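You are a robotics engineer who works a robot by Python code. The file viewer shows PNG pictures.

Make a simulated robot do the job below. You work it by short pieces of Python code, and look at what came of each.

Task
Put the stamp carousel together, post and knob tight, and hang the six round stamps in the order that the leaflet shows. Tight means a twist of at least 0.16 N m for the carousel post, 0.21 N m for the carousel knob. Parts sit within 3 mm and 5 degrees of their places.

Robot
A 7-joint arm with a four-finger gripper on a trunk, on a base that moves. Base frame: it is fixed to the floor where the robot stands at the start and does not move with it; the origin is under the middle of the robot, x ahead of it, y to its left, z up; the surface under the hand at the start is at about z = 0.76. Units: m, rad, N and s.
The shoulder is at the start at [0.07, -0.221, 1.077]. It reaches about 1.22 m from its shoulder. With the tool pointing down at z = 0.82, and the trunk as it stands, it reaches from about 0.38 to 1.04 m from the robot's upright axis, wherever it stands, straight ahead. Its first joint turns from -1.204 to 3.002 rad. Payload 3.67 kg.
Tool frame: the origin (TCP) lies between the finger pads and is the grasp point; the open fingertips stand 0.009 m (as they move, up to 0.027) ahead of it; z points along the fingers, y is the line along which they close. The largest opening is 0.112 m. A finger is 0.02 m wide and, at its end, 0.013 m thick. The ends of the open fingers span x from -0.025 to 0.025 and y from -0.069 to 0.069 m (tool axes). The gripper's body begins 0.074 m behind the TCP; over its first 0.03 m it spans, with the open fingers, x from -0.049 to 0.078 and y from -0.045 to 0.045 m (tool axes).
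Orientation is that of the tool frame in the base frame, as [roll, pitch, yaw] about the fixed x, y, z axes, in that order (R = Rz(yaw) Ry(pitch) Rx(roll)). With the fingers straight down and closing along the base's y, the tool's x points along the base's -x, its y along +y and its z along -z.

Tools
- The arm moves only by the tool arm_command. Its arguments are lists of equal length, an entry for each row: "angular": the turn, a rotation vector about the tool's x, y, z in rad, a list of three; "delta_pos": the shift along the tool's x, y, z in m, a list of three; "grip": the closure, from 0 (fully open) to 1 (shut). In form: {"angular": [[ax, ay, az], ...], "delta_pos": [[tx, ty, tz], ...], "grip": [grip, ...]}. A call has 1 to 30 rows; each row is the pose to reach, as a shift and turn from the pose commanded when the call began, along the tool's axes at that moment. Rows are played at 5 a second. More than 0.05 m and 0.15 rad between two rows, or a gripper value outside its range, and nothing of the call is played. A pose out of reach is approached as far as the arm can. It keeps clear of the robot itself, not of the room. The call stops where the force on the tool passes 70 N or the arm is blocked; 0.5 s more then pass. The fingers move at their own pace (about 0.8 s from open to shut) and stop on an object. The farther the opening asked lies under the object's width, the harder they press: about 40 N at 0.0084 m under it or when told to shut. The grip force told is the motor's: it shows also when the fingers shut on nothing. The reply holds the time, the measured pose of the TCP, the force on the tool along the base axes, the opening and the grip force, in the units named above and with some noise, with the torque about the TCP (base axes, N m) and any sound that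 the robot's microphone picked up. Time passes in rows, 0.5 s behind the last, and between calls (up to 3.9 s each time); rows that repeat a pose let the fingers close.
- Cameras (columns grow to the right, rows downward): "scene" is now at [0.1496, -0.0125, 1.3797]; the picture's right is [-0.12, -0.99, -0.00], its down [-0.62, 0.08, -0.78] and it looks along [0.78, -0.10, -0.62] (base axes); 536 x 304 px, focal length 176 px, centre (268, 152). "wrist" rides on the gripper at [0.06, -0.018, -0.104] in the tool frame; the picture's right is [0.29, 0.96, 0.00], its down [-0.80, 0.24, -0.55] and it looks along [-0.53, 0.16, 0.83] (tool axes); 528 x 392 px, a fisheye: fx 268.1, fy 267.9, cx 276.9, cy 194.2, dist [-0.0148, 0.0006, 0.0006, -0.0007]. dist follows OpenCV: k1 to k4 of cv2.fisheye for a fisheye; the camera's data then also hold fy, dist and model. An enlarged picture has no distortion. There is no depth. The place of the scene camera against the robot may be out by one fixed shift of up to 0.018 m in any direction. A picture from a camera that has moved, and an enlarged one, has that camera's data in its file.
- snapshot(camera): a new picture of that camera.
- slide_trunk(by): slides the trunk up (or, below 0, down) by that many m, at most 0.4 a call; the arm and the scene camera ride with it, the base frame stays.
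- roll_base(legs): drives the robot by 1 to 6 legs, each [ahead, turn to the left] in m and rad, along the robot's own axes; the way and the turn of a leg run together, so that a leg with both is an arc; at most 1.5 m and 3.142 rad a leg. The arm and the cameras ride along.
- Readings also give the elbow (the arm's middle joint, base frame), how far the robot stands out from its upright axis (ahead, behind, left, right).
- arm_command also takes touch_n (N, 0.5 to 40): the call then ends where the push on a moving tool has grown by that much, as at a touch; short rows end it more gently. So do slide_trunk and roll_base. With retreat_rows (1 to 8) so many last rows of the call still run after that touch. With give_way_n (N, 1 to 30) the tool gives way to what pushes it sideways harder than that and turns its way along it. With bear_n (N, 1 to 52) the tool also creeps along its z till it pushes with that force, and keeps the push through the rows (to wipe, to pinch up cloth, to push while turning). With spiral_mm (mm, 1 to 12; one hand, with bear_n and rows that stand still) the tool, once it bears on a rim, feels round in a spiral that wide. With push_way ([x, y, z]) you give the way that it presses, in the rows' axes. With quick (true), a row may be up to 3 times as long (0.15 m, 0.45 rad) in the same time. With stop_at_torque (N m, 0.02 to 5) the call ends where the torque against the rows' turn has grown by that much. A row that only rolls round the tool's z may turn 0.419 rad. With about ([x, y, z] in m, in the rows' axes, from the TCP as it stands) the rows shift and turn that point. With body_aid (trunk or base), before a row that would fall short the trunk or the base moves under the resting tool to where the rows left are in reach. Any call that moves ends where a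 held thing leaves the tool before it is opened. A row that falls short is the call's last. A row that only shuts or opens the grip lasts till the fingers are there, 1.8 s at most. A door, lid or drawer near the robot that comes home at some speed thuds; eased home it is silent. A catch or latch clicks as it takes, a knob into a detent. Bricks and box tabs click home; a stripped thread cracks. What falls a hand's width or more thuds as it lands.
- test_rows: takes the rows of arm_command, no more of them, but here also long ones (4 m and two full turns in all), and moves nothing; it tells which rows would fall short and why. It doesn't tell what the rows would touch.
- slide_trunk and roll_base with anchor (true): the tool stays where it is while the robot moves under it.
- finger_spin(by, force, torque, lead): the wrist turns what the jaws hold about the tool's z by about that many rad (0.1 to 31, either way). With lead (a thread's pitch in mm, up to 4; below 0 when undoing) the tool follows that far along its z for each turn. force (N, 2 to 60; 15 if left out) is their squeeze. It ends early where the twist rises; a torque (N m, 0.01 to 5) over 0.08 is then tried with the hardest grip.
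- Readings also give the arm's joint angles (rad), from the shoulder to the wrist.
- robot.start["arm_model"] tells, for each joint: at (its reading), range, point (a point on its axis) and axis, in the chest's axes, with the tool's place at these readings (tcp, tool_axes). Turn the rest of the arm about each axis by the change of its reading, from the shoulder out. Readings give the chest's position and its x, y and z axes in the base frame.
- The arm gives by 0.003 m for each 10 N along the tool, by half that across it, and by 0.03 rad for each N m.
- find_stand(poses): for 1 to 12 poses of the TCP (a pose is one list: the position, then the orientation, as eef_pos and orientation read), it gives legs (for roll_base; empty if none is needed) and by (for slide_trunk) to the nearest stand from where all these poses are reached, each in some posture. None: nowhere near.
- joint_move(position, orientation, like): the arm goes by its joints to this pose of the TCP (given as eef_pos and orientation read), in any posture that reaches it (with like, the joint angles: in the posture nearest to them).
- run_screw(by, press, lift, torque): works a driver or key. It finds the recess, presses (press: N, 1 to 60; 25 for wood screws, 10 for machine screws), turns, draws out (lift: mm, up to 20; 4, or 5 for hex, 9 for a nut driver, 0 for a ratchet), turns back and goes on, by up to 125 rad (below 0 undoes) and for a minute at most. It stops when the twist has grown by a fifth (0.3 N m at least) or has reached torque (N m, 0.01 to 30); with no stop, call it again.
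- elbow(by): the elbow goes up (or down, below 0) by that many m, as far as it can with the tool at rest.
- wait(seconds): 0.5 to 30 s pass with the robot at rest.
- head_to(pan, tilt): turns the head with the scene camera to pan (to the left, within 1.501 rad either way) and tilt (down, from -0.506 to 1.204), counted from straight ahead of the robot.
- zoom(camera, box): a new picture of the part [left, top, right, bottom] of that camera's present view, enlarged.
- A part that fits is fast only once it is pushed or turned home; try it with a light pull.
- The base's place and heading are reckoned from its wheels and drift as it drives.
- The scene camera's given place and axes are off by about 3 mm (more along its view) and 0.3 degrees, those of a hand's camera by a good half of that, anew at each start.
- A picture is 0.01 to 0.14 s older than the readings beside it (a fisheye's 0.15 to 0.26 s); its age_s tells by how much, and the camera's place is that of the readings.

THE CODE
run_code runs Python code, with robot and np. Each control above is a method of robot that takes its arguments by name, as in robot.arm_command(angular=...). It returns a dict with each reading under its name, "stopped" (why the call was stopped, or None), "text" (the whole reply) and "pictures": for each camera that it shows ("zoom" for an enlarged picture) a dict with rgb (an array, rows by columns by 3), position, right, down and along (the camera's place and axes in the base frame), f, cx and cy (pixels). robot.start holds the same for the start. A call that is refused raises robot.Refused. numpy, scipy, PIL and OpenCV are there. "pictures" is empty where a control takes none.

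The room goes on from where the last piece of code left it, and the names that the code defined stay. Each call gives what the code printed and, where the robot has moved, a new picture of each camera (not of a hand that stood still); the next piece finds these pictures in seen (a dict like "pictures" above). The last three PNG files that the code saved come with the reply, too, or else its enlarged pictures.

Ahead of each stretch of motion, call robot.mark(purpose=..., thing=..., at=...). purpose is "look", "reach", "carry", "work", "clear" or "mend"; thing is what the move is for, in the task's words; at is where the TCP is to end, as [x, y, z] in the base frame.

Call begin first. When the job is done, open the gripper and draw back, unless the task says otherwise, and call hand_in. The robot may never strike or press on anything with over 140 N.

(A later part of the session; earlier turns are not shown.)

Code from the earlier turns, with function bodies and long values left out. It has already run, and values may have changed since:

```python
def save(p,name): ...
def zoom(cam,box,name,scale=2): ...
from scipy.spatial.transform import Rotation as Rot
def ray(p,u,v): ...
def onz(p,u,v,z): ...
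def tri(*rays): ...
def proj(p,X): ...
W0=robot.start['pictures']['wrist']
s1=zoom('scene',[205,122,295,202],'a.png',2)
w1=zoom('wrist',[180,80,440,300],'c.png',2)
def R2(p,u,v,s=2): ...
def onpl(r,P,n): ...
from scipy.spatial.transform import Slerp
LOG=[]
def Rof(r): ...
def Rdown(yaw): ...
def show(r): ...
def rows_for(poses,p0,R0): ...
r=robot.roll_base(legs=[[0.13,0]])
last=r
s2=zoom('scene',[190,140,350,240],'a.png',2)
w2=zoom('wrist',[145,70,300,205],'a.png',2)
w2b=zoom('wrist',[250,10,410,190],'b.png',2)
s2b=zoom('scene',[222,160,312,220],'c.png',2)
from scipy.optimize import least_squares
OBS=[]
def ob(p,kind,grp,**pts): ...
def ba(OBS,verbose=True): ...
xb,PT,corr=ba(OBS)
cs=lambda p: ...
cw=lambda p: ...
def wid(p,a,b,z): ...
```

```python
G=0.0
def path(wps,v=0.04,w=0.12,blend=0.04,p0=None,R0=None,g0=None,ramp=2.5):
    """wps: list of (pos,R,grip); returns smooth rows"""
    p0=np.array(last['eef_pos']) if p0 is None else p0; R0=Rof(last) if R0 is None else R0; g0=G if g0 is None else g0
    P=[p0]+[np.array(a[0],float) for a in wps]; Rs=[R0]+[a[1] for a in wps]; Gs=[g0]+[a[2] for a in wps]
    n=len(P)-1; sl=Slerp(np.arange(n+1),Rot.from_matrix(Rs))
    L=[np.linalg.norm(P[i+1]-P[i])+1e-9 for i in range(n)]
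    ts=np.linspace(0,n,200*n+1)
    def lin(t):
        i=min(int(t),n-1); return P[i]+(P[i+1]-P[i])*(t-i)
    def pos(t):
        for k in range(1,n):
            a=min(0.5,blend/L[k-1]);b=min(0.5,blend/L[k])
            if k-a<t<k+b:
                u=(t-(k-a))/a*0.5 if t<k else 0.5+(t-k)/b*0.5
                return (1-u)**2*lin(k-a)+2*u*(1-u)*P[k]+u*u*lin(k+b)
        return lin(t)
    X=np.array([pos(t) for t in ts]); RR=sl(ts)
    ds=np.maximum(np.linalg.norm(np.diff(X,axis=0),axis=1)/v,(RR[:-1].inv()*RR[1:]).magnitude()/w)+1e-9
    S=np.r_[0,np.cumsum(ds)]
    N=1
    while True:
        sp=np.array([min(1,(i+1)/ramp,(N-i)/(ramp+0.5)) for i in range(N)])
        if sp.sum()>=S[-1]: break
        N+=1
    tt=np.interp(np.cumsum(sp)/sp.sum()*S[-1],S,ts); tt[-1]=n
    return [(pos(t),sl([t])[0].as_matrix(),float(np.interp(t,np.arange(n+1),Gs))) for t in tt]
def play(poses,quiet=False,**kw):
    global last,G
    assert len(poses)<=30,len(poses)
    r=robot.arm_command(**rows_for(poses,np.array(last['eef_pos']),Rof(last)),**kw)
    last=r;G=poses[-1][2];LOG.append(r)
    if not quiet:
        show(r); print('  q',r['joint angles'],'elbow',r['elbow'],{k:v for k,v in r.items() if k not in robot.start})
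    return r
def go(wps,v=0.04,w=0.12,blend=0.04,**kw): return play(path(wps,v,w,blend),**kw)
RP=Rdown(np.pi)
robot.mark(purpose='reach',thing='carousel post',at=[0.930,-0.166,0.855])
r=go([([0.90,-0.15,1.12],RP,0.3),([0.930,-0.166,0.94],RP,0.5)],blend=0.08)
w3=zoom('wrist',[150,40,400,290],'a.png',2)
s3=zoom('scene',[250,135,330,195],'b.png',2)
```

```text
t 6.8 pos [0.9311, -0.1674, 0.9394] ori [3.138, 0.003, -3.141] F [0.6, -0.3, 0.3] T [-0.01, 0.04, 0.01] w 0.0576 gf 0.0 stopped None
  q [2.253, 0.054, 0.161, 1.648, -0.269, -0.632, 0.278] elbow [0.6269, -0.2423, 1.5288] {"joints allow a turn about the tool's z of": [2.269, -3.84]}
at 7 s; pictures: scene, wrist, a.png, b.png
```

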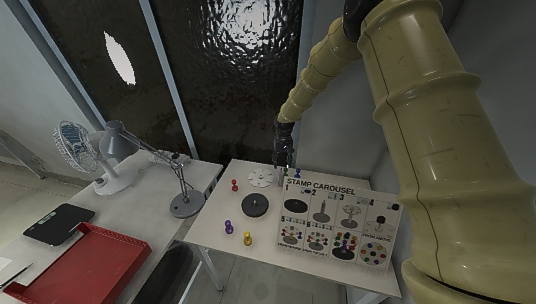

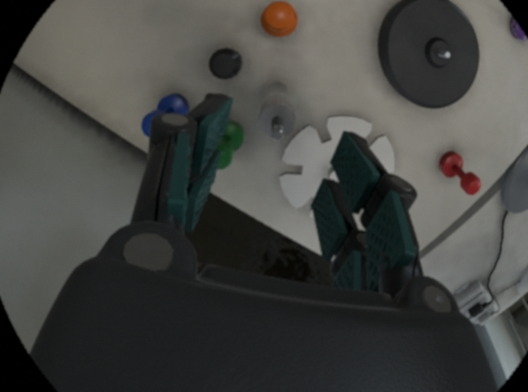

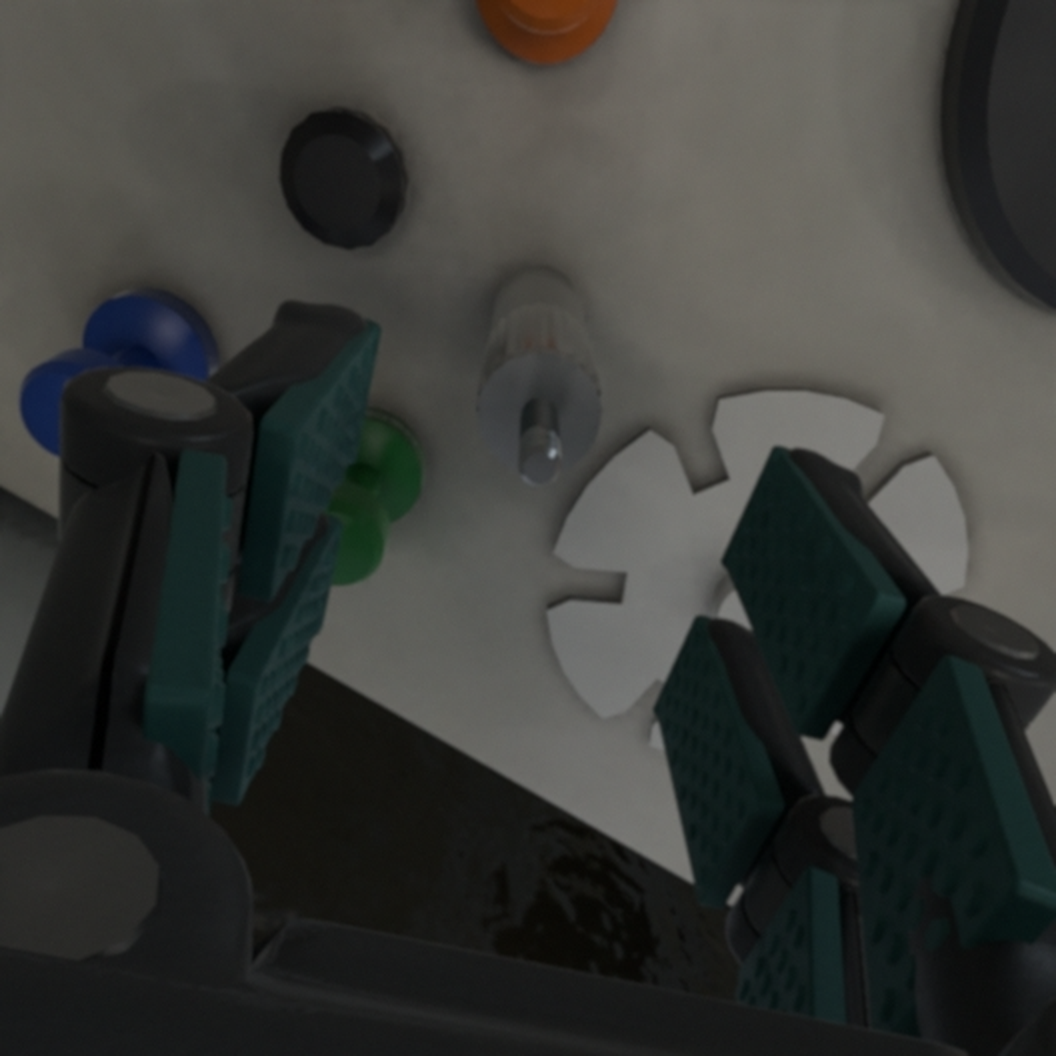

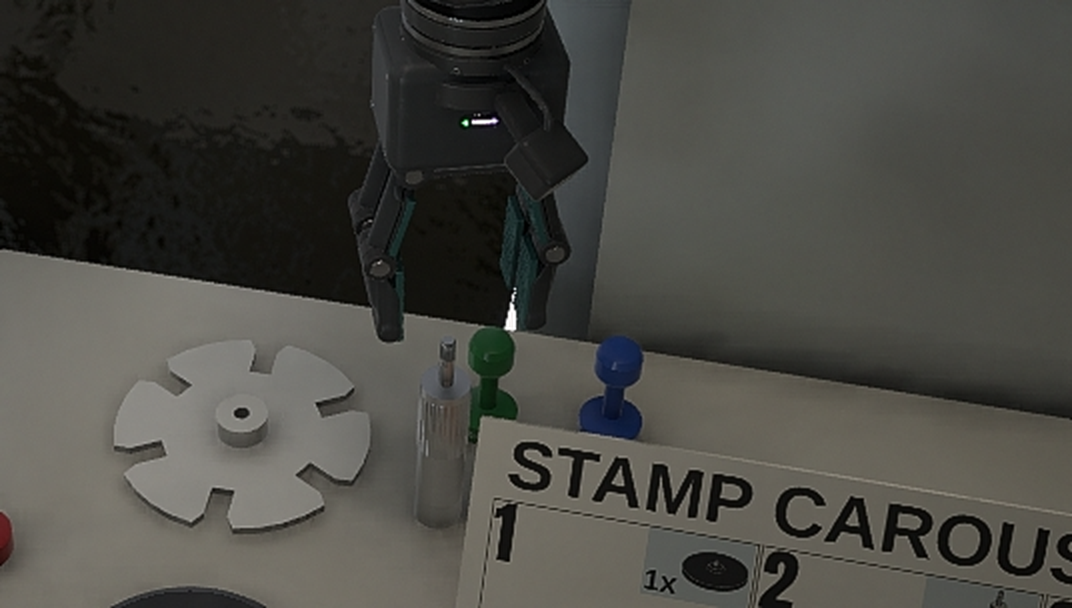

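```python
r3=last
w3a=zoom('wrist',[195,0,335,150],'a.png',2)
w3b=zoom('wrist',[370,0,500,120],'b.png',2)
w3c=zoom('wrist',[400,20,528,210],'c.png',2)
```

```text
at 7 s; pictures: a.png, b.png, c.png
```

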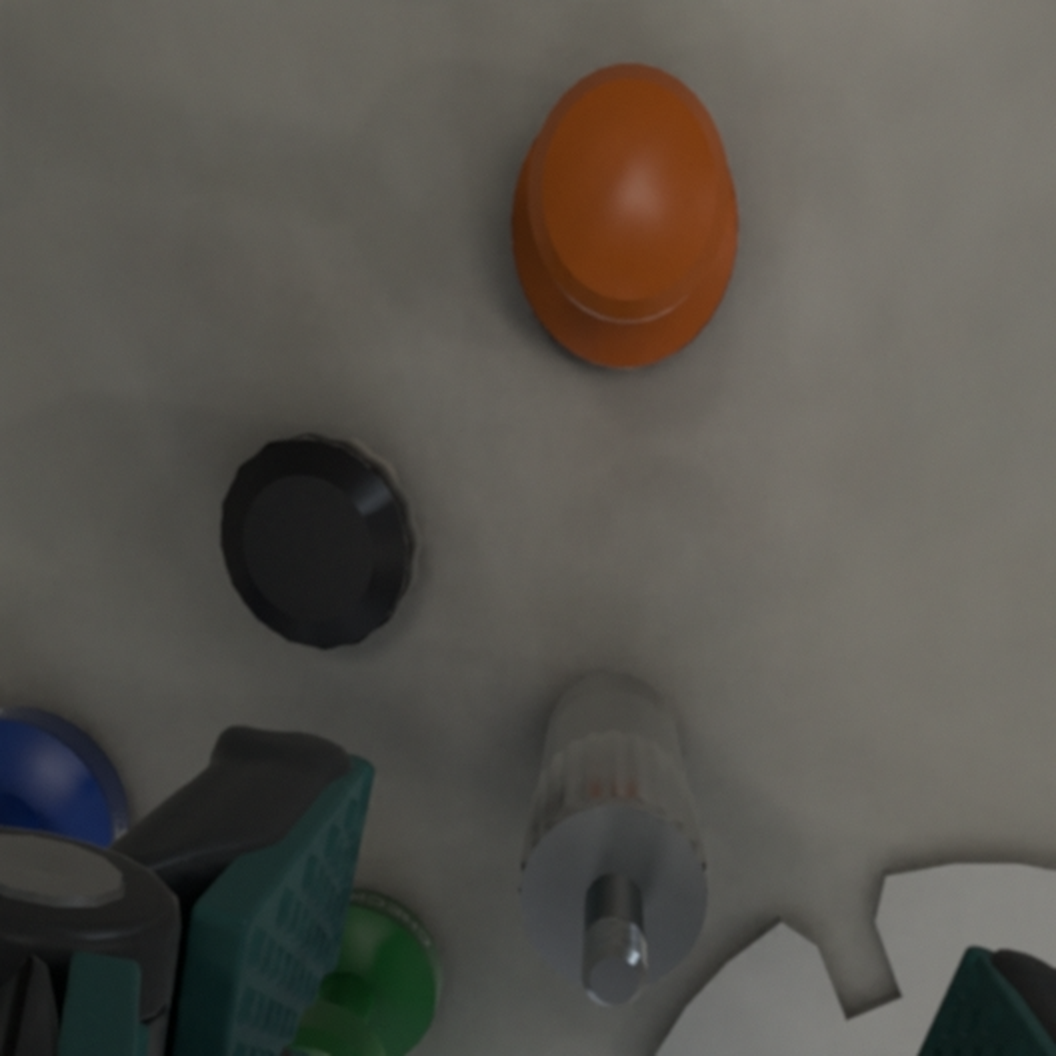

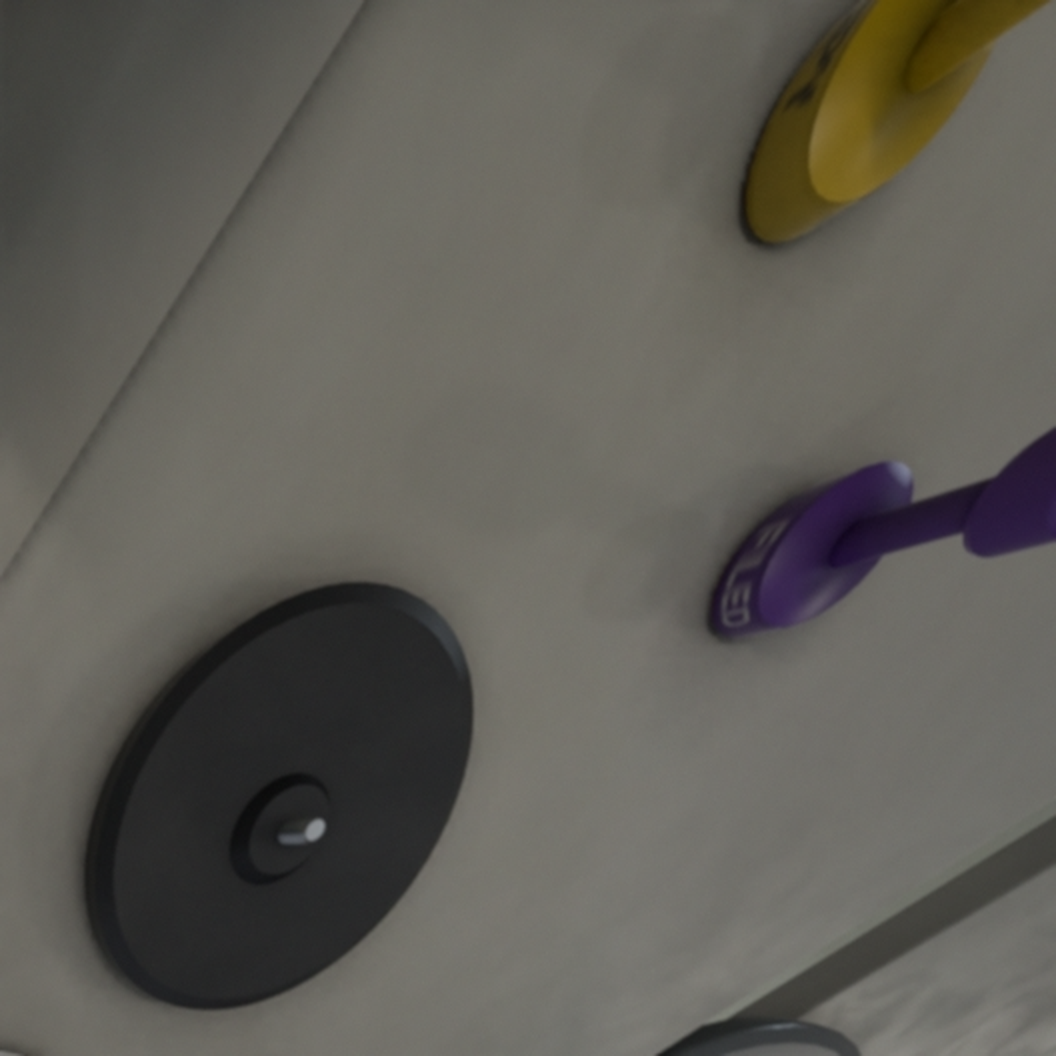

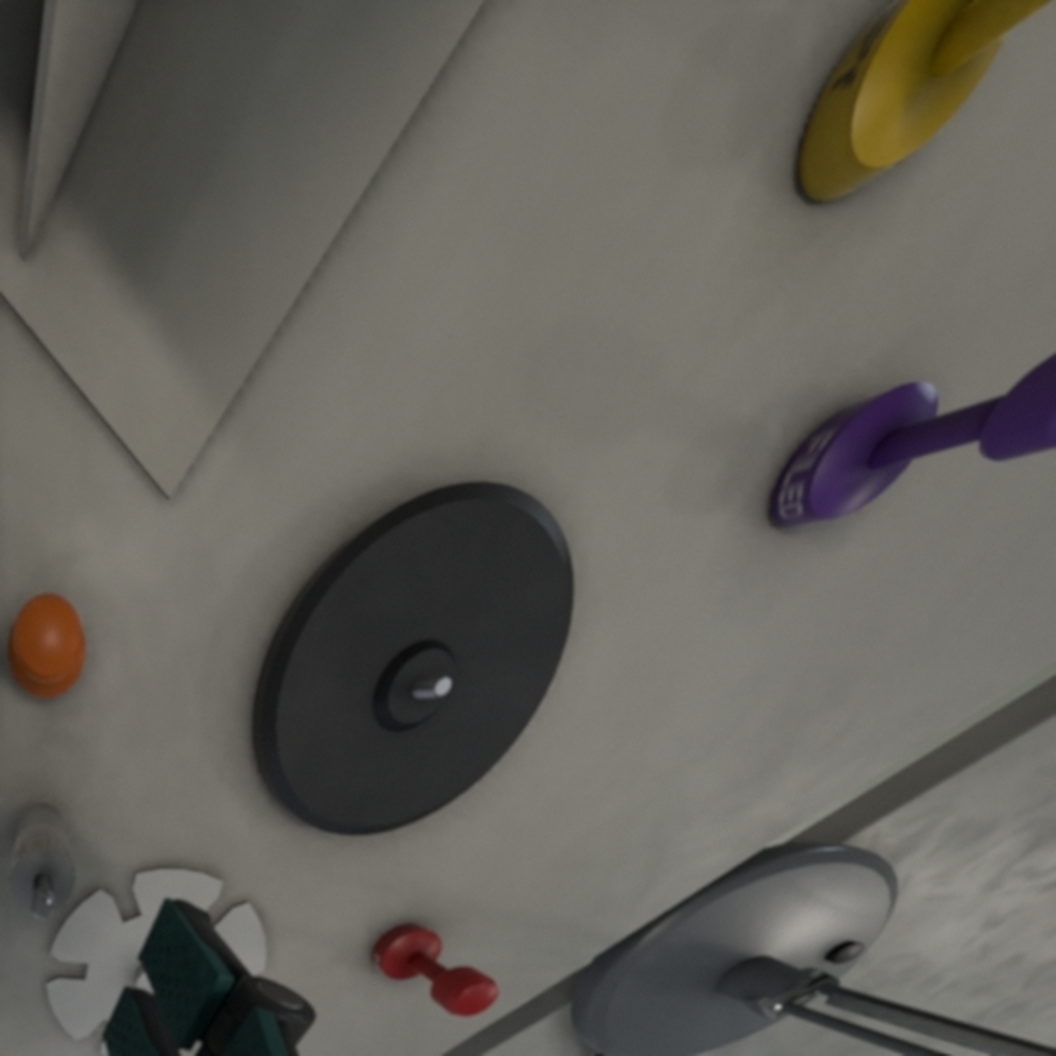

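```python
ob(w3a,'w',1,tip=(615,977),sh=(614,897),knob=(307,551),org=(628,195),c1=(847,1019),c2=(901,996),c3=(885,876),c4=(779,921))
ob(w2,'w',1,knob=(407,461),c1=(727,690),c2=(754,679),c3=(735,614),c4=(683,638),plate=(697,149))
ob(w3b,'w',1,stud=(315,829),boss=(287,835))
ob(w3c,'w',1,red=(464,990),plate=(171,497))
ob(s2b,'s',1,boss=(415,432))
ob(s3,'s',1,tip=(448,343),sh=(445,382),hub=(242,413),c1=(303,471),c2=(313,464))
OBS=[o for o in OBS if not(o[1] is s3 and o[0] in('c1','c2'))]
ob(s3,'s',1,c2=(302,473),c1=(313,463))
xb,PT,corr=ba(OBS)
def totool(p,r):
    R=Rof(r);q=dict(p);q['position']=R.T@(np.array(p['position'])-np.array(r['eef_pos']))
    for k in('right','down','along'): q[k]=R.T@np.array(p[k])
    return q
q=totool(w3,r3);print(q['position'],q['right'],q['down'],q['along'])
for n,uv,y in [('L near outer',(381,325),-0.0288),('L far outer',(323,625),-0.0288),('L far inner',(340,520),-0.0288),('R near outer',(776,447),0.0288),('R near inner',(722,560),0.0288),('R far inner',(698,618),0.0288),('R far outer',(654,712),0.0288),('R near top',(880,612),0.0288),('R near top in',(812,738),0.0288)]:
    print(n,onpl(R2(q,*uv),np.array([0,y,0]),np.array([0,1,0])))
print('post d',wid(cw(w3a),(521,897),(707,897),PT['sh'][2]),'tip d',wid(cw(w3a),(583,960),(648,960),PT['tip'][2]-0.003),'knob',wid(cw(w3a),(221,530),(414,550),0.775),'head',wid(cw(w3a),(529,195),(727,195),0.815),'foot',wid(cw(w3a),(512,230),(739,230),0.768))
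print('slot w',np.linalg.norm(PT['c1']-PT['c2']),'slot r',np.linalg.norm(((PT['c1']+PT['c2'])/2-PT['hub'])[:2]),'R',np.linalg.norm((PT['c3']-PT['hub'])[:2]),np.linalg.norm((PT['c4']-PT['hub'])[:2]),'mouth',np.linalg.norm(PT['c3']-PT['c4']))
```

```text
scene [0.0061 0.014  0.0015 0.003  0.0005 0.0065] wrist [ 0.0001  0.0004 -0.0002  0.0073 -0.0056 -0.0008] odo [ 0.003  -0.0008 -0.0016] rms 0.5396054055056319
blu [ 0.9756 -0.2797  0.8055]
boss [ 0.8152 -0.0174  0.7712]
c1 [ 0.9707 -0.1023  0.7517]
c2 [ 0.9611 -0.094   0.7553]
c3 [ 0.9391 -0.1061  0.7504]
c4 [ 0.9559 -0.1234  0.747 ]
grn [ 0.9927 -0.209   0.805 ]
hub [ 1.0012 -0.0656  0.7672]
knob [ 0.9124 -0.2328  0.7593]
org [ 0.8506 -0.1909  0.8072]
plate [ 0.7847 -0.1549  0.7508]
pur [0.6958 0.1059 0.809 ]
red [0.9339 0.0856 0.8084]
sh [ 0.9307 -0.1688  0.8479]
stud [ 0.814  -0.0176  0.7869]
tip [ 0.9318 -0.1687  0.8753]
yel [0.6354 0.026  0.8094]
[ 0.0598 -0.0188 -0.1036] [0.289  0.9573 0.0013] [-0.798   0.2416 -0.5522] [-0.5289  0.1586  0.8337]
L near outer [ 0.0317 -0.0288  0.0027]
L far outer [-0.0106 -0.0288  0.0048]
L far inner [ 0.0083 -0.0288 -0.0002]
R near outer [0.025  0.0288 0.0276]
R near inner [0.005  0.0288 0.0284]
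R far inner [-0.0056  0.0288  0.0272]
R far outer [-0.0261  0.0288  0.0274]
R near top [ 0.025   0.0288 -0.0218]
R near top in [ 0.0087  0.0288 -0.0229]
post d 0.026747568475607737 tip d 0.00839365760418216 knob 0.033128464427013594 head 0.025904962898254013 foot 0.03621592994691955
slot w 0.013257860405039781 slot r 0.04802158573709981 R 0.07415590667552185 0.0734693541635067 mouth 0.024462733480379823
at 7 s; pictures: none, as the robot has not moved
```

```python
for n,uv in [('L near outer',(381,325)),('L far outer',(323,625)),('L far inner',(340,520)),('R near outer',(776,447)),('R far outer',(654,712))]:
    print(n,onpl(R2(q,*uv),np.array([0,0,0.027]),np.array([0,0,1])))
def grip_rows(ps,gs): return ps+[(ps[-1][0],ps[-1][1],g) for g in gs]
robot.mark(purpose='reach',thing='carousel post',at=[0.931,-0.168,0.842])
ps=path([([0.9308,-0.1680,0.842],RP,0.58)],v=0.03)
r=play(grip_rows(ps,[0.66,0.74,0.82,1,1]))
r4=last
w4=zoom('wrist',[190,70,370,290],'a.png',2)
s4=zoom('scene',[250,145,330,205],'b.png',2)
```

```text
L near outer [ 0.0253 -0.0311  0.027 ]
L far outer [-0.025  -0.0309  0.027 ]
L far inner [-0.0053 -0.0314  0.027 ]
R near outer [0.0251 0.0286 0.027 ]
R far outer [-0.0258  0.0287  0.027 ]
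t 10.0 pos [0.9299, -0.1671, 0.843] ori [-3.139, -0.004, 3.14] F [0.6, -0.6, 0.7] T [-0.03, -0.02, 0.01] w 0.0237 gf 38.6 stopped None
  q [2.107, 0.03, 0.138, 1.6, -0.271, -0.532, 0.278] elbow [0.6669, -0.2335, 1.4639] {'mean force': [-0.21, 0.23, 0.28], "joints allow a turn about the tool's z of": [2.443, -3.84]}
at 10 s; pictures: scene, wrist, a.png, b.png
```

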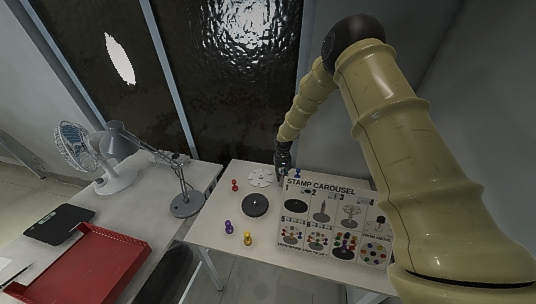

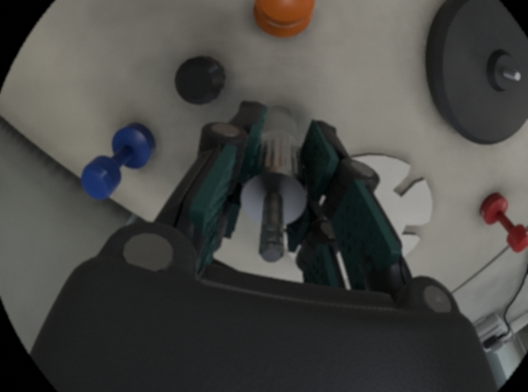

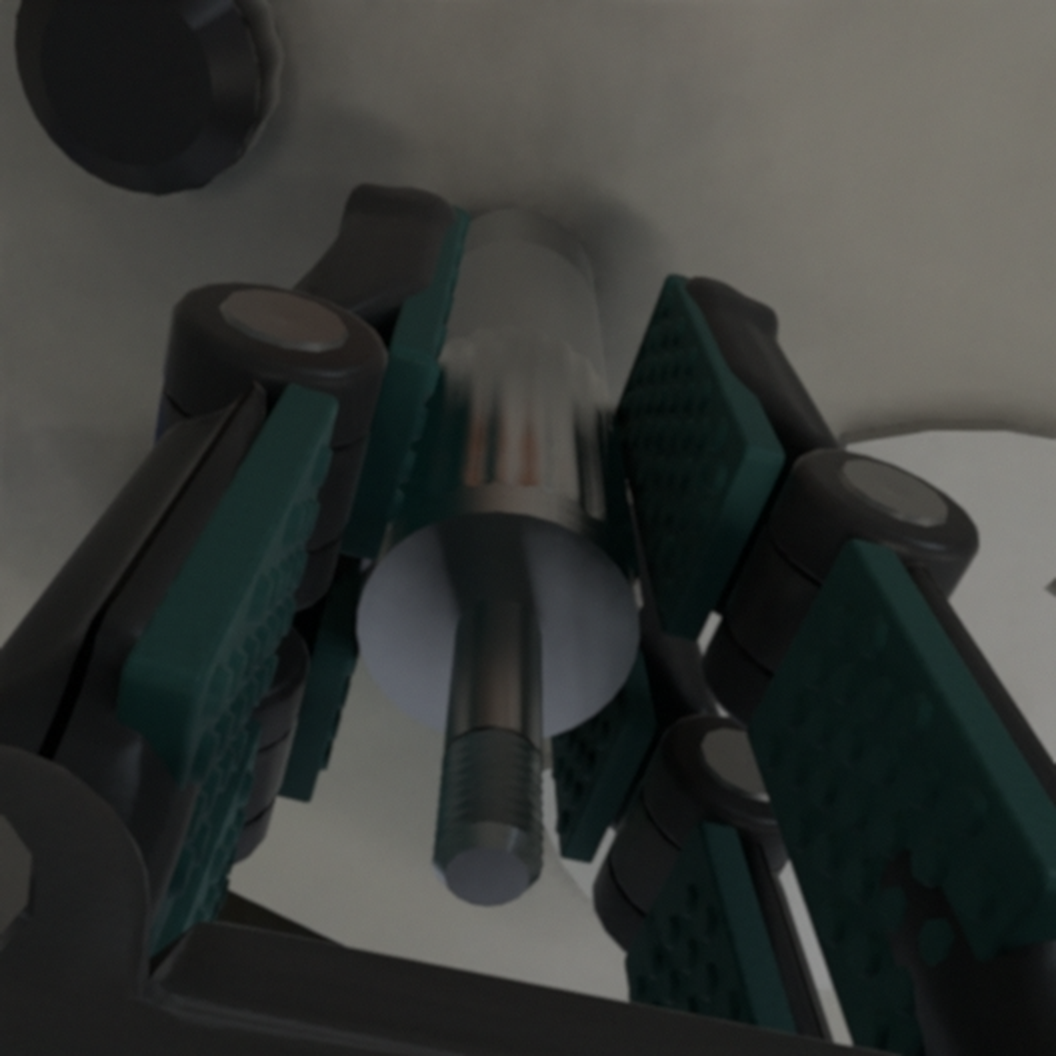

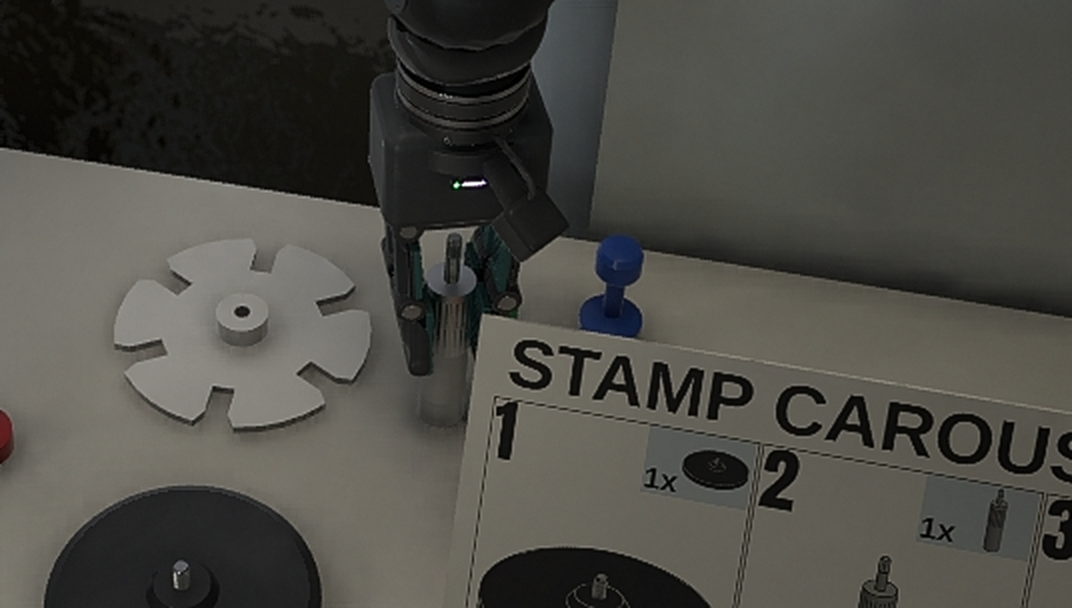

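```python
for p,r in [(W0,robot.start),(w3,r3),(w3a,r3),(w3b,r3),(w4,r4),(seen['wrist'],r4),(r4['pictures']['wrist'],r4)]:
    q=totool(p,r);print(p['position'],p['along'],q['position'],q['right'],q['along'])
for p in (s2,s2b,s3,s4): print(p['position'],p['along'],p['right'])
print(r3['chest position'],r3['chest axes'],r4['chest position'],r4['chest axes'],r3['robot x, y, heading'],r4['robot x, y, heading'])
q=totool(w4,r4)
ax=(np.zeros(3),np.array([0,0,1.]))
for n,uv in [('tip',(489,876)),('sh',(498,630))]:
    print(n,onpl(R2(q,*uv),np.zeros(3),np.array([1.,0,0])))
print('bottom near',onpl(R2(q,520,208),np.array([0.013,0,0]),np.array([1.,0,0])))
for n,uv in [('L near outer',(470,213)),('R near outer',(669,275))]:
    print(n,onpl(R2(q,*uv),np.array([0,0,0.027]),np.array([0,0,1])))
w4a=zoom('wrist',[70,30,250,210],'a.png',2)
w4b=zoom('wrist',[440,20,528,130],'b.png',2)
```

```text
Traceback (most recent call last):
  File "code14", line 2, in <module>
    for p,r in [(W0,robot.start),(w3,r3),(w3a,r3),(w3b,r3),(w4,r4),(seen['wrist'],r4),(r4['pictures']['wrist'],r4)]:
                                                                                       ~~~~~~~~~~~~~~^^^^^^^^^
KeyError: 'wrist'
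at 10 s; pictures: none, as the robot has not moved
```

```python
for p,r in [(W0,robot.start),(w3,r3),(w3a,r3),(w3b,r3),(w4,r4),(seen['wrist'],r4)]:
    q=totool(p,r);print(p['position'],p['along'],q['position'],q['right'],q['along'])
for p in (s2,s2b,s3,s4): print(p['position'],p['along'],p['right'])
print(r3['chest position'],r3['chest axes'],r4['chest position'],r4['chest axes'],r3['robot x, y, heading'],r4['robot x, y, heading'])
q=totool(w4,r4)
for n,uv in [('tip',(489,876)),('sh',(498,630))]:
    print(n,onpl(R2(q,*uv),np.zeros(3),np.array([1.,0,0])))
print('bottom near',onpl(R2(q,520,208),np.array([0.013,0,0]),np.array([1.,0,0])))
for n,uv in [('L near outer',(470,213)),('R near outer',(669,275))]:
    print(n,onpl(R2(q,*uv),np.array([0,0,0.027]),np.array([0,0,1])))
w4a=zoom('wrist',[70,30,250,210],'a.png',2)
w4b=zoom('wrist',[440,20,528,130],'b.png',2)
```

```text
[ 0.5686 -0.106   1.1648] [ 0.5304  0.159  -0.8327] [ 0.0616 -0.0189 -0.104 ] [0.2898 0.9571 0.0019] [-0.5293  0.1585  0.8335]
[ 0.871  -0.1866  1.0428] [ 0.5313  0.1619 -0.8315] [ 0.0598 -0.0188 -0.1036] [0.289  0.9573 0.0013] [-0.5289  0.1586  0.8337]
[ 0.871  -0.1866  1.0428] [ 0.5313  0.1619 -0.8315] [ 0.0598 -0.0188 -0.1036] [0.289  0.9573 0.0013] [-0.5289  0.1586  0.8337]
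[ 0.871  -0.1866  1.0428] [ 0.5313  0.1619 -0.8315] [ 0.0598 -0.0188 -0.1036] [0.289  0.9573 0.0013] [-0.5289  0.1586  0.8337]
[ 0.8705 -0.1844  0.9465] [ 0.5256  0.1584 -0.8358] [ 0.0598 -0.0177 -0.1032] [ 0.291   0.9567 -0.0007] [-0.5287  0.1614  0.8333]
[ 0.8705 -0.1844  0.9465] [ 0.5256  0.1584 -0.8358] [ 0.0598 -0.0177 -0.1032] [ 0.291   0.9567 -0.0007] [-0.5287  0.1614  0.8333]
[ 0.2802 -0.0123  1.5301] [ 0.7781 -0.096  -0.6208] [-0.1227 -0.9924 -0.0003]
[ 0.2802 -0.0123  1.5301] [ 0.7781 -0.096  -0.6208] [-0.1227 -0.9924 -0.0003]
[ 0.2815 -0.0125  1.5301] [ 0.7774 -0.0959 -0.6216] [-0.1227 -0.9924 -0.0003]
[ 0.2811 -0.0122  1.5301] [ 0.7776 -0.096  -0.6214] [-0.1227 -0.9924 -0.0001]
[0.132, -0.0007, 1.2274] [[1.0, -0.0013, -0.0004], [0.0013, 1.0, 0.0004], [0.0004, -0.0004, 1.0]] [0.1317, -0.0004, 1.2274] [[1.0, -0.0013, -0.0002], [0.0013, 1.0, 0.0001], [0.0002, -0.0001, 1.0]] [0.1311, 0.0027, -0.002] [0.1311, 0.0027, -0.002]
tip [-0.     -0.0011 -0.045 ]
sh [ 0.     -0.0007 -0.0138]
bottom near [ 0.013  -0.0018  0.0878]
L near outer [ 0.0258 -0.012   0.027 ]
R near outer [0.0257 0.0116 0.027 ]
at 10 s; pictures: a.png, b.png
```

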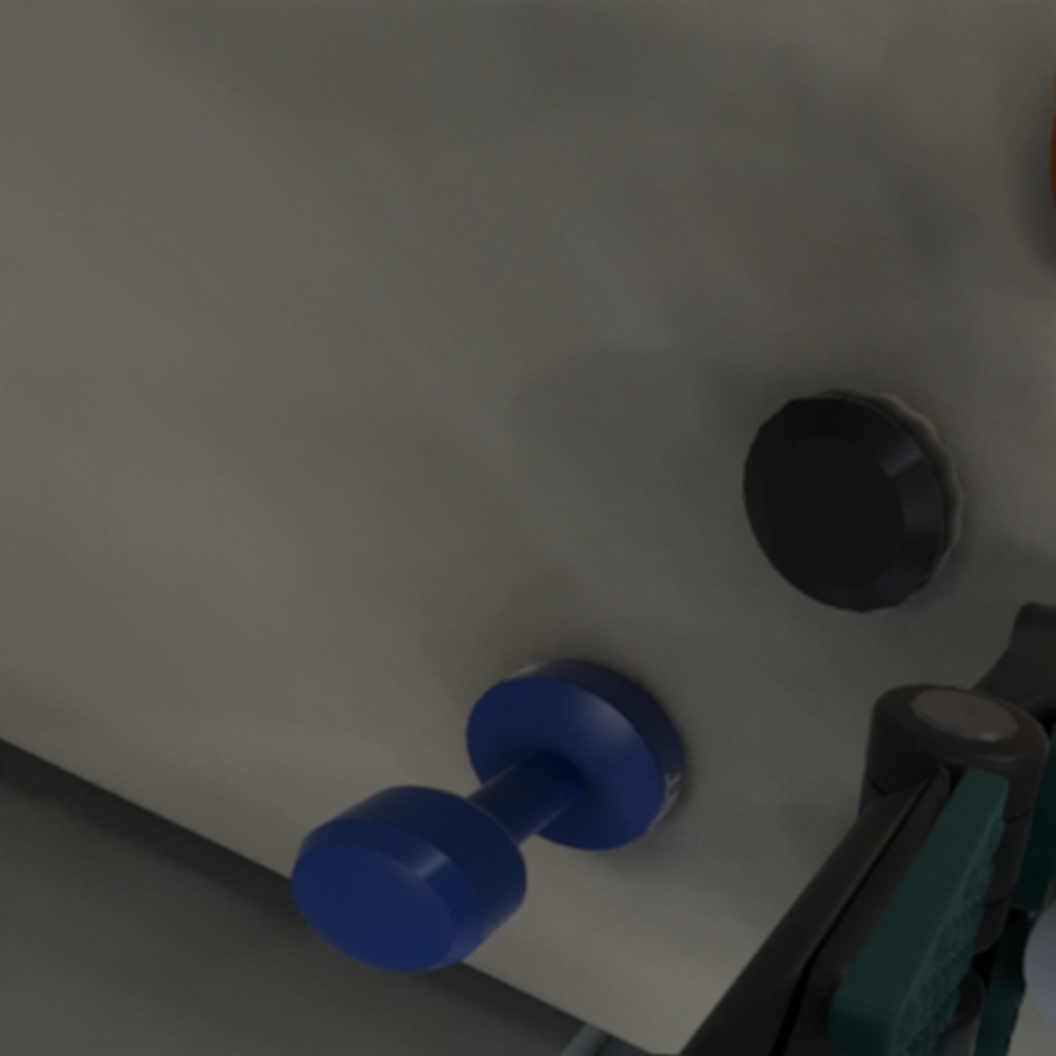

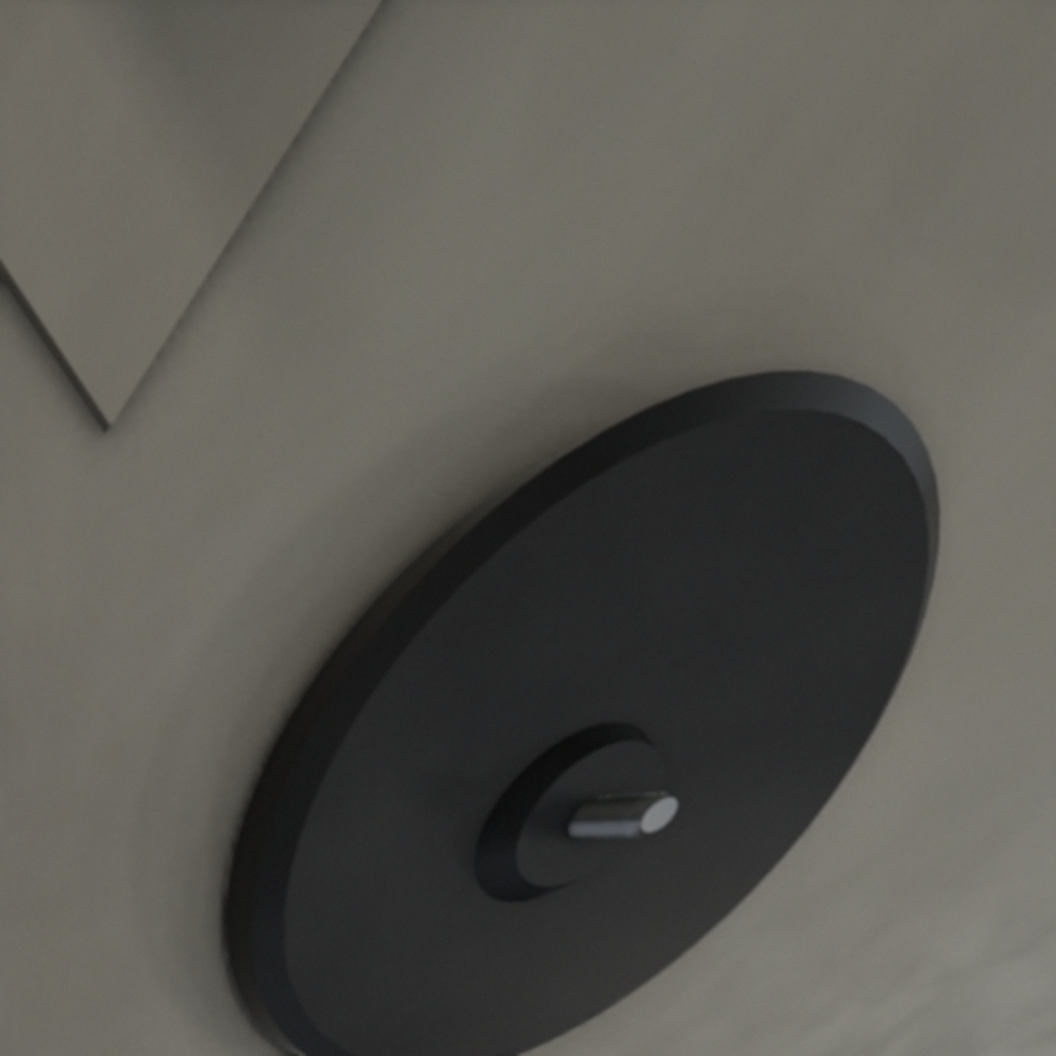

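```python
ob(w4b,'w',1,stud=(659,814),boss=(590,815),plate=(110,426))
ob(w4a,'w',1,knob=(826,511),blu=(412,875))
ob(w4,'w',1,tip=(489,876),sh=(498,630))
def corr(p,t,w):
    A=np.array([p['right'],p['down'],p['along']]).T
    q=dict(p);q['position']=np.array(p['position'])+A@t;B=A@Rot.from_rotvec(w).as_matrix()
    q['right'],q['down'],q['along']=B.T;return q
def vkey(p): return tuple(np.round(p['position'],4))
LOOSE={'red','org','blu','grn','pur','yel'}
def ba(OBS,verbose=True):
    names=sorted({o[0] for o in OBS if len({vkey(q[1]) for q in OBS if q[0]==o[0]})>1})
    O=[o for o in OBS if o[0] in names]
    views=sorted({vkey(o[1]) for o in O}); nv=len(views)
    X0=np.array([tri(*[ray(o[1],*o[4]) for o in O if o[0]==n])[0] for n in names])
    A=np.array([np.array([o[1]['right'],o[1]['down'],o[1]['along']]).T for o in O]); C=np.array([o[1]['position'] for o in O])
    D=np.array([a.T@ray(o[1],*o[4])[1] for a,o in zip(A,O)]); ni=np.array([names.index(o[0]) for o in O]); vi=np.array([views.index(vkey(o[1])) for o in O])
    isw=np.array([o[2]=='w' for o in O]); g0=np.array([o[3]==0 for o in O]); dist=np.linalg.norm(X0[ni]-C,axis=1)
    sg=0.0002+0.0006*dist+0.0008*np.array([o[0] in LOOSE for o in O])
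    def f(x):
        V=x[15:15+6*nv].reshape(-1,6); X=x[15+6*nv:].reshape(-1,3)
        m=np.where(isw[:,None],x[6:12],x[0:6])+V[vi]
        c=C+np.einsum('nij,nj->ni',A,m[:,:3]); d=np.einsum('nij,nj->ni',A,Rot.from_rotvec(m[:,3:]).apply(D))
        P=X[ni].copy(); P[g0,0]+=x[12]-x[14]*P[g0,1]; P[g0,1]+=x[13]+x[14]*P[g0,0]
        return np.r_[(np.cross(P-c,d)/sg[:,None]).ravel(),x[0:3]/0.01,x[3:6]/0.005,x[6:9]/0.0015,x[9:12]/0.003,x[12:14]/0.002,x[14]/0.002,(V/np.array([.0006]*3+[.0012]*3)).ravel()]
    s=least_squares(f,np.r_[np.zeros(15+6*nv),X0.ravel()],x_scale=0.001,loss='soft_l1',f_scale=2)
    X=s.x[15+6*nv:].reshape(-1,3)
    if verbose:
        print('scene',s.x[:6],'wrist',s.x[6:12],'odo',s.x[12:15],'rms',np.sqrt(np.mean(s.fun**2)))
        for n,P in zip(names,X): print(n,P)
        e=np.linalg.norm(s.fun[:3*len(O)].reshape(-1,3),axis=1)
        print('big',[(o[0],vkey(o[1]),round(float(k),1)) for o,k in zip(O,e) if k>2.5])
    global VC; VC=dict(zip(views,s.x[15:15+6*nv].reshape(-1,6)))
    return s.x,dict(zip(names,X))
xb,PT=ba(OBS)
for k,v in VC.items(): print(np.array(k),v)
```

```text
scene [0.0066 0.0073 0.0047 0.0015 0.0009 0.0039] wrist [ 0.0001  0.0002 -0.0001  0.0018 -0.0059 -0.0015] odo [-0.0006 -0.0004 -0.0012] rms 0.6805146375202179
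blu [ 0.9764 -0.2794  0.8113]
boss [ 0.8154 -0.0199  0.7816]
c1 [ 0.9681 -0.1032  0.7643]
c2 [ 0.9589 -0.0948  0.7672]
c3 [ 0.9368 -0.1073  0.7637]
c4 [ 0.9529 -0.1243  0.7612]
grn [ 0.9893 -0.2083  0.8167]
hub [ 1.0004 -0.0671  0.7757]
knob [ 0.9109 -0.2305  0.7722]
org [ 0.8507 -0.19    0.8166]
plate [ 0.7867 -0.1542  0.7603]
pur [0.6988 0.1022 0.8157]
red [0.9328 0.0821 0.8165]
sh [ 0.9279 -0.1687  0.8588]
stud [ 0.815  -0.0197  0.7951]
tip [ 0.9283 -0.1685  0.8878]
yel [0.6392 0.0232 0.8163]
big [('boss', (np.float64(0.871), np.float64(-0.1866), np.float64(1.0428)), 3.0)]
[ 0.1496 -0.0125  1.3797] [ 0.0001  0.0002  0.     -0.0008  0.0004 -0.0001]
[ 0.2802 -0.0123  1.5301] [-0.     -0.      0.      0.0002  0.      0.0001]
[ 0.2815 -0.0125  1.5301] [-0.0001 -0.0002 -0.      0.0007 -0.0003  0.0002]
[ 0.5686 -0.106   1.1648] [ 0.0001  0.0002  0.0001 -0.0002  0.0004 -0.0002]
[ 0.7003 -0.1047  1.3144] [-0.0008 -0.0002  0.0001  0.0003 -0.002   0.0002]
[ 0.8705 -0.1844  0.9465] [ 0.0001 -0.001   0.0014  0.0002 -0.0014 -0.0019]
[ 0.871  -0.1866  1.0428] [ 0.0006  0.0011 -0.0034 -0.0001  0.0023  0.0014]
at 10 s; pictures: none, as the robot has not moved
```

```python
p1=np.array([0.930,-0.166,0.94]);Rm=Rof(r3)
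CMD=[p1+RP@Rm.T@(np.array([0.9308,-0.168,0.842])-np.array(r3['eef_pos'])),RP@Rm.T@RP]
print(CMD[0],Rot.from_matrix(CMD[1]).as_euler('xyz'))
def sync(r=None):
    global CMD,last
    if r is not None: last=r
    CMD=[np.array(last['eef_pos']),Rof(last)]
def play(poses,quiet=False,**kw):
    global last,G,CMD
    assert len(poses)<=30,len(poses)
    r=robot.arm_command(**rows_for(poses,CMD[0],CMD[1]),**kw)
    last=r;G=poses[-1][2];LOG.append(r)
    CMD=[np.array(poses[-1][0],float),poses[-1][1]]
    err=np.array(r['eef_pos'])-CMD[0]; re=Rot.from_matrix(Rof(r)@CMD[1].T).as_rotvec()
    if r['stopped'] or 'bear_n' in kw or 'give_way_n' in kw: sync()
    if not quiet:
        show(r); print('  err mm',np.round(err*1000,1),np.round(re,3),'q',r['joint angles'],'elbow',r['elbow'],{k:v for k,v in r.items() if k not in robot.start})
    return r
def P(wps,**k): return path(wps,p0=CMD[0],R0=CMD[1],**k)
def go(wps,v=0.04,w=0.12,blend=0.04,**kw): return play(P(wps,v=v,w=w,blend=blend),**kw)
robot.mark(purpose='carry',thing='carousel post',at=[0.815,-0.019,0.88])
r=go([([CMD[0][0],CMD[0][1],0.935],RP,1),([0.815,-0.019,0.945],RP,1)],v=0.035,blend=0.05)
r5=last
w5=zoom('wrist',[200,10,370,170],'a.png',2)
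w5b=zoom('wrist',[190,70,370,290],'c.png',2)
s5=zoom('scene',[215,165,305,225],'b.png',2)
```

```text
[ 0.9294 -0.1669  0.8426] [-3.138 -0.003  3.141]
t 11.2 pos [0.9102, -0.1445, 0.933] ori [-3.138, 0.004, -3.139] F [0.1, 0.4, 0.2] T [-0.01, -0.02, -0.04] w 0.0001 gf 32.2 stopped stopped in row 5: the held thing left the tool; the commanded pose is now the measured one
  err mm [  95.2 -125.5  -12. ] [-0.004 -0.004  0.003] q [2.262, 0.017, 0.169, 1.691, -0.262, -0.593, 0.311] elbow [0.6234, -0.2261, 1.533] {"joints allow a turn about the tool's z of": [1.92, -3.84], 'stopped in row 5': 'the held thing left the tool; the commanded pose is now the measured one'}
at 11 s; pictures: scene, wrist, a.png, c.png, b.png
```

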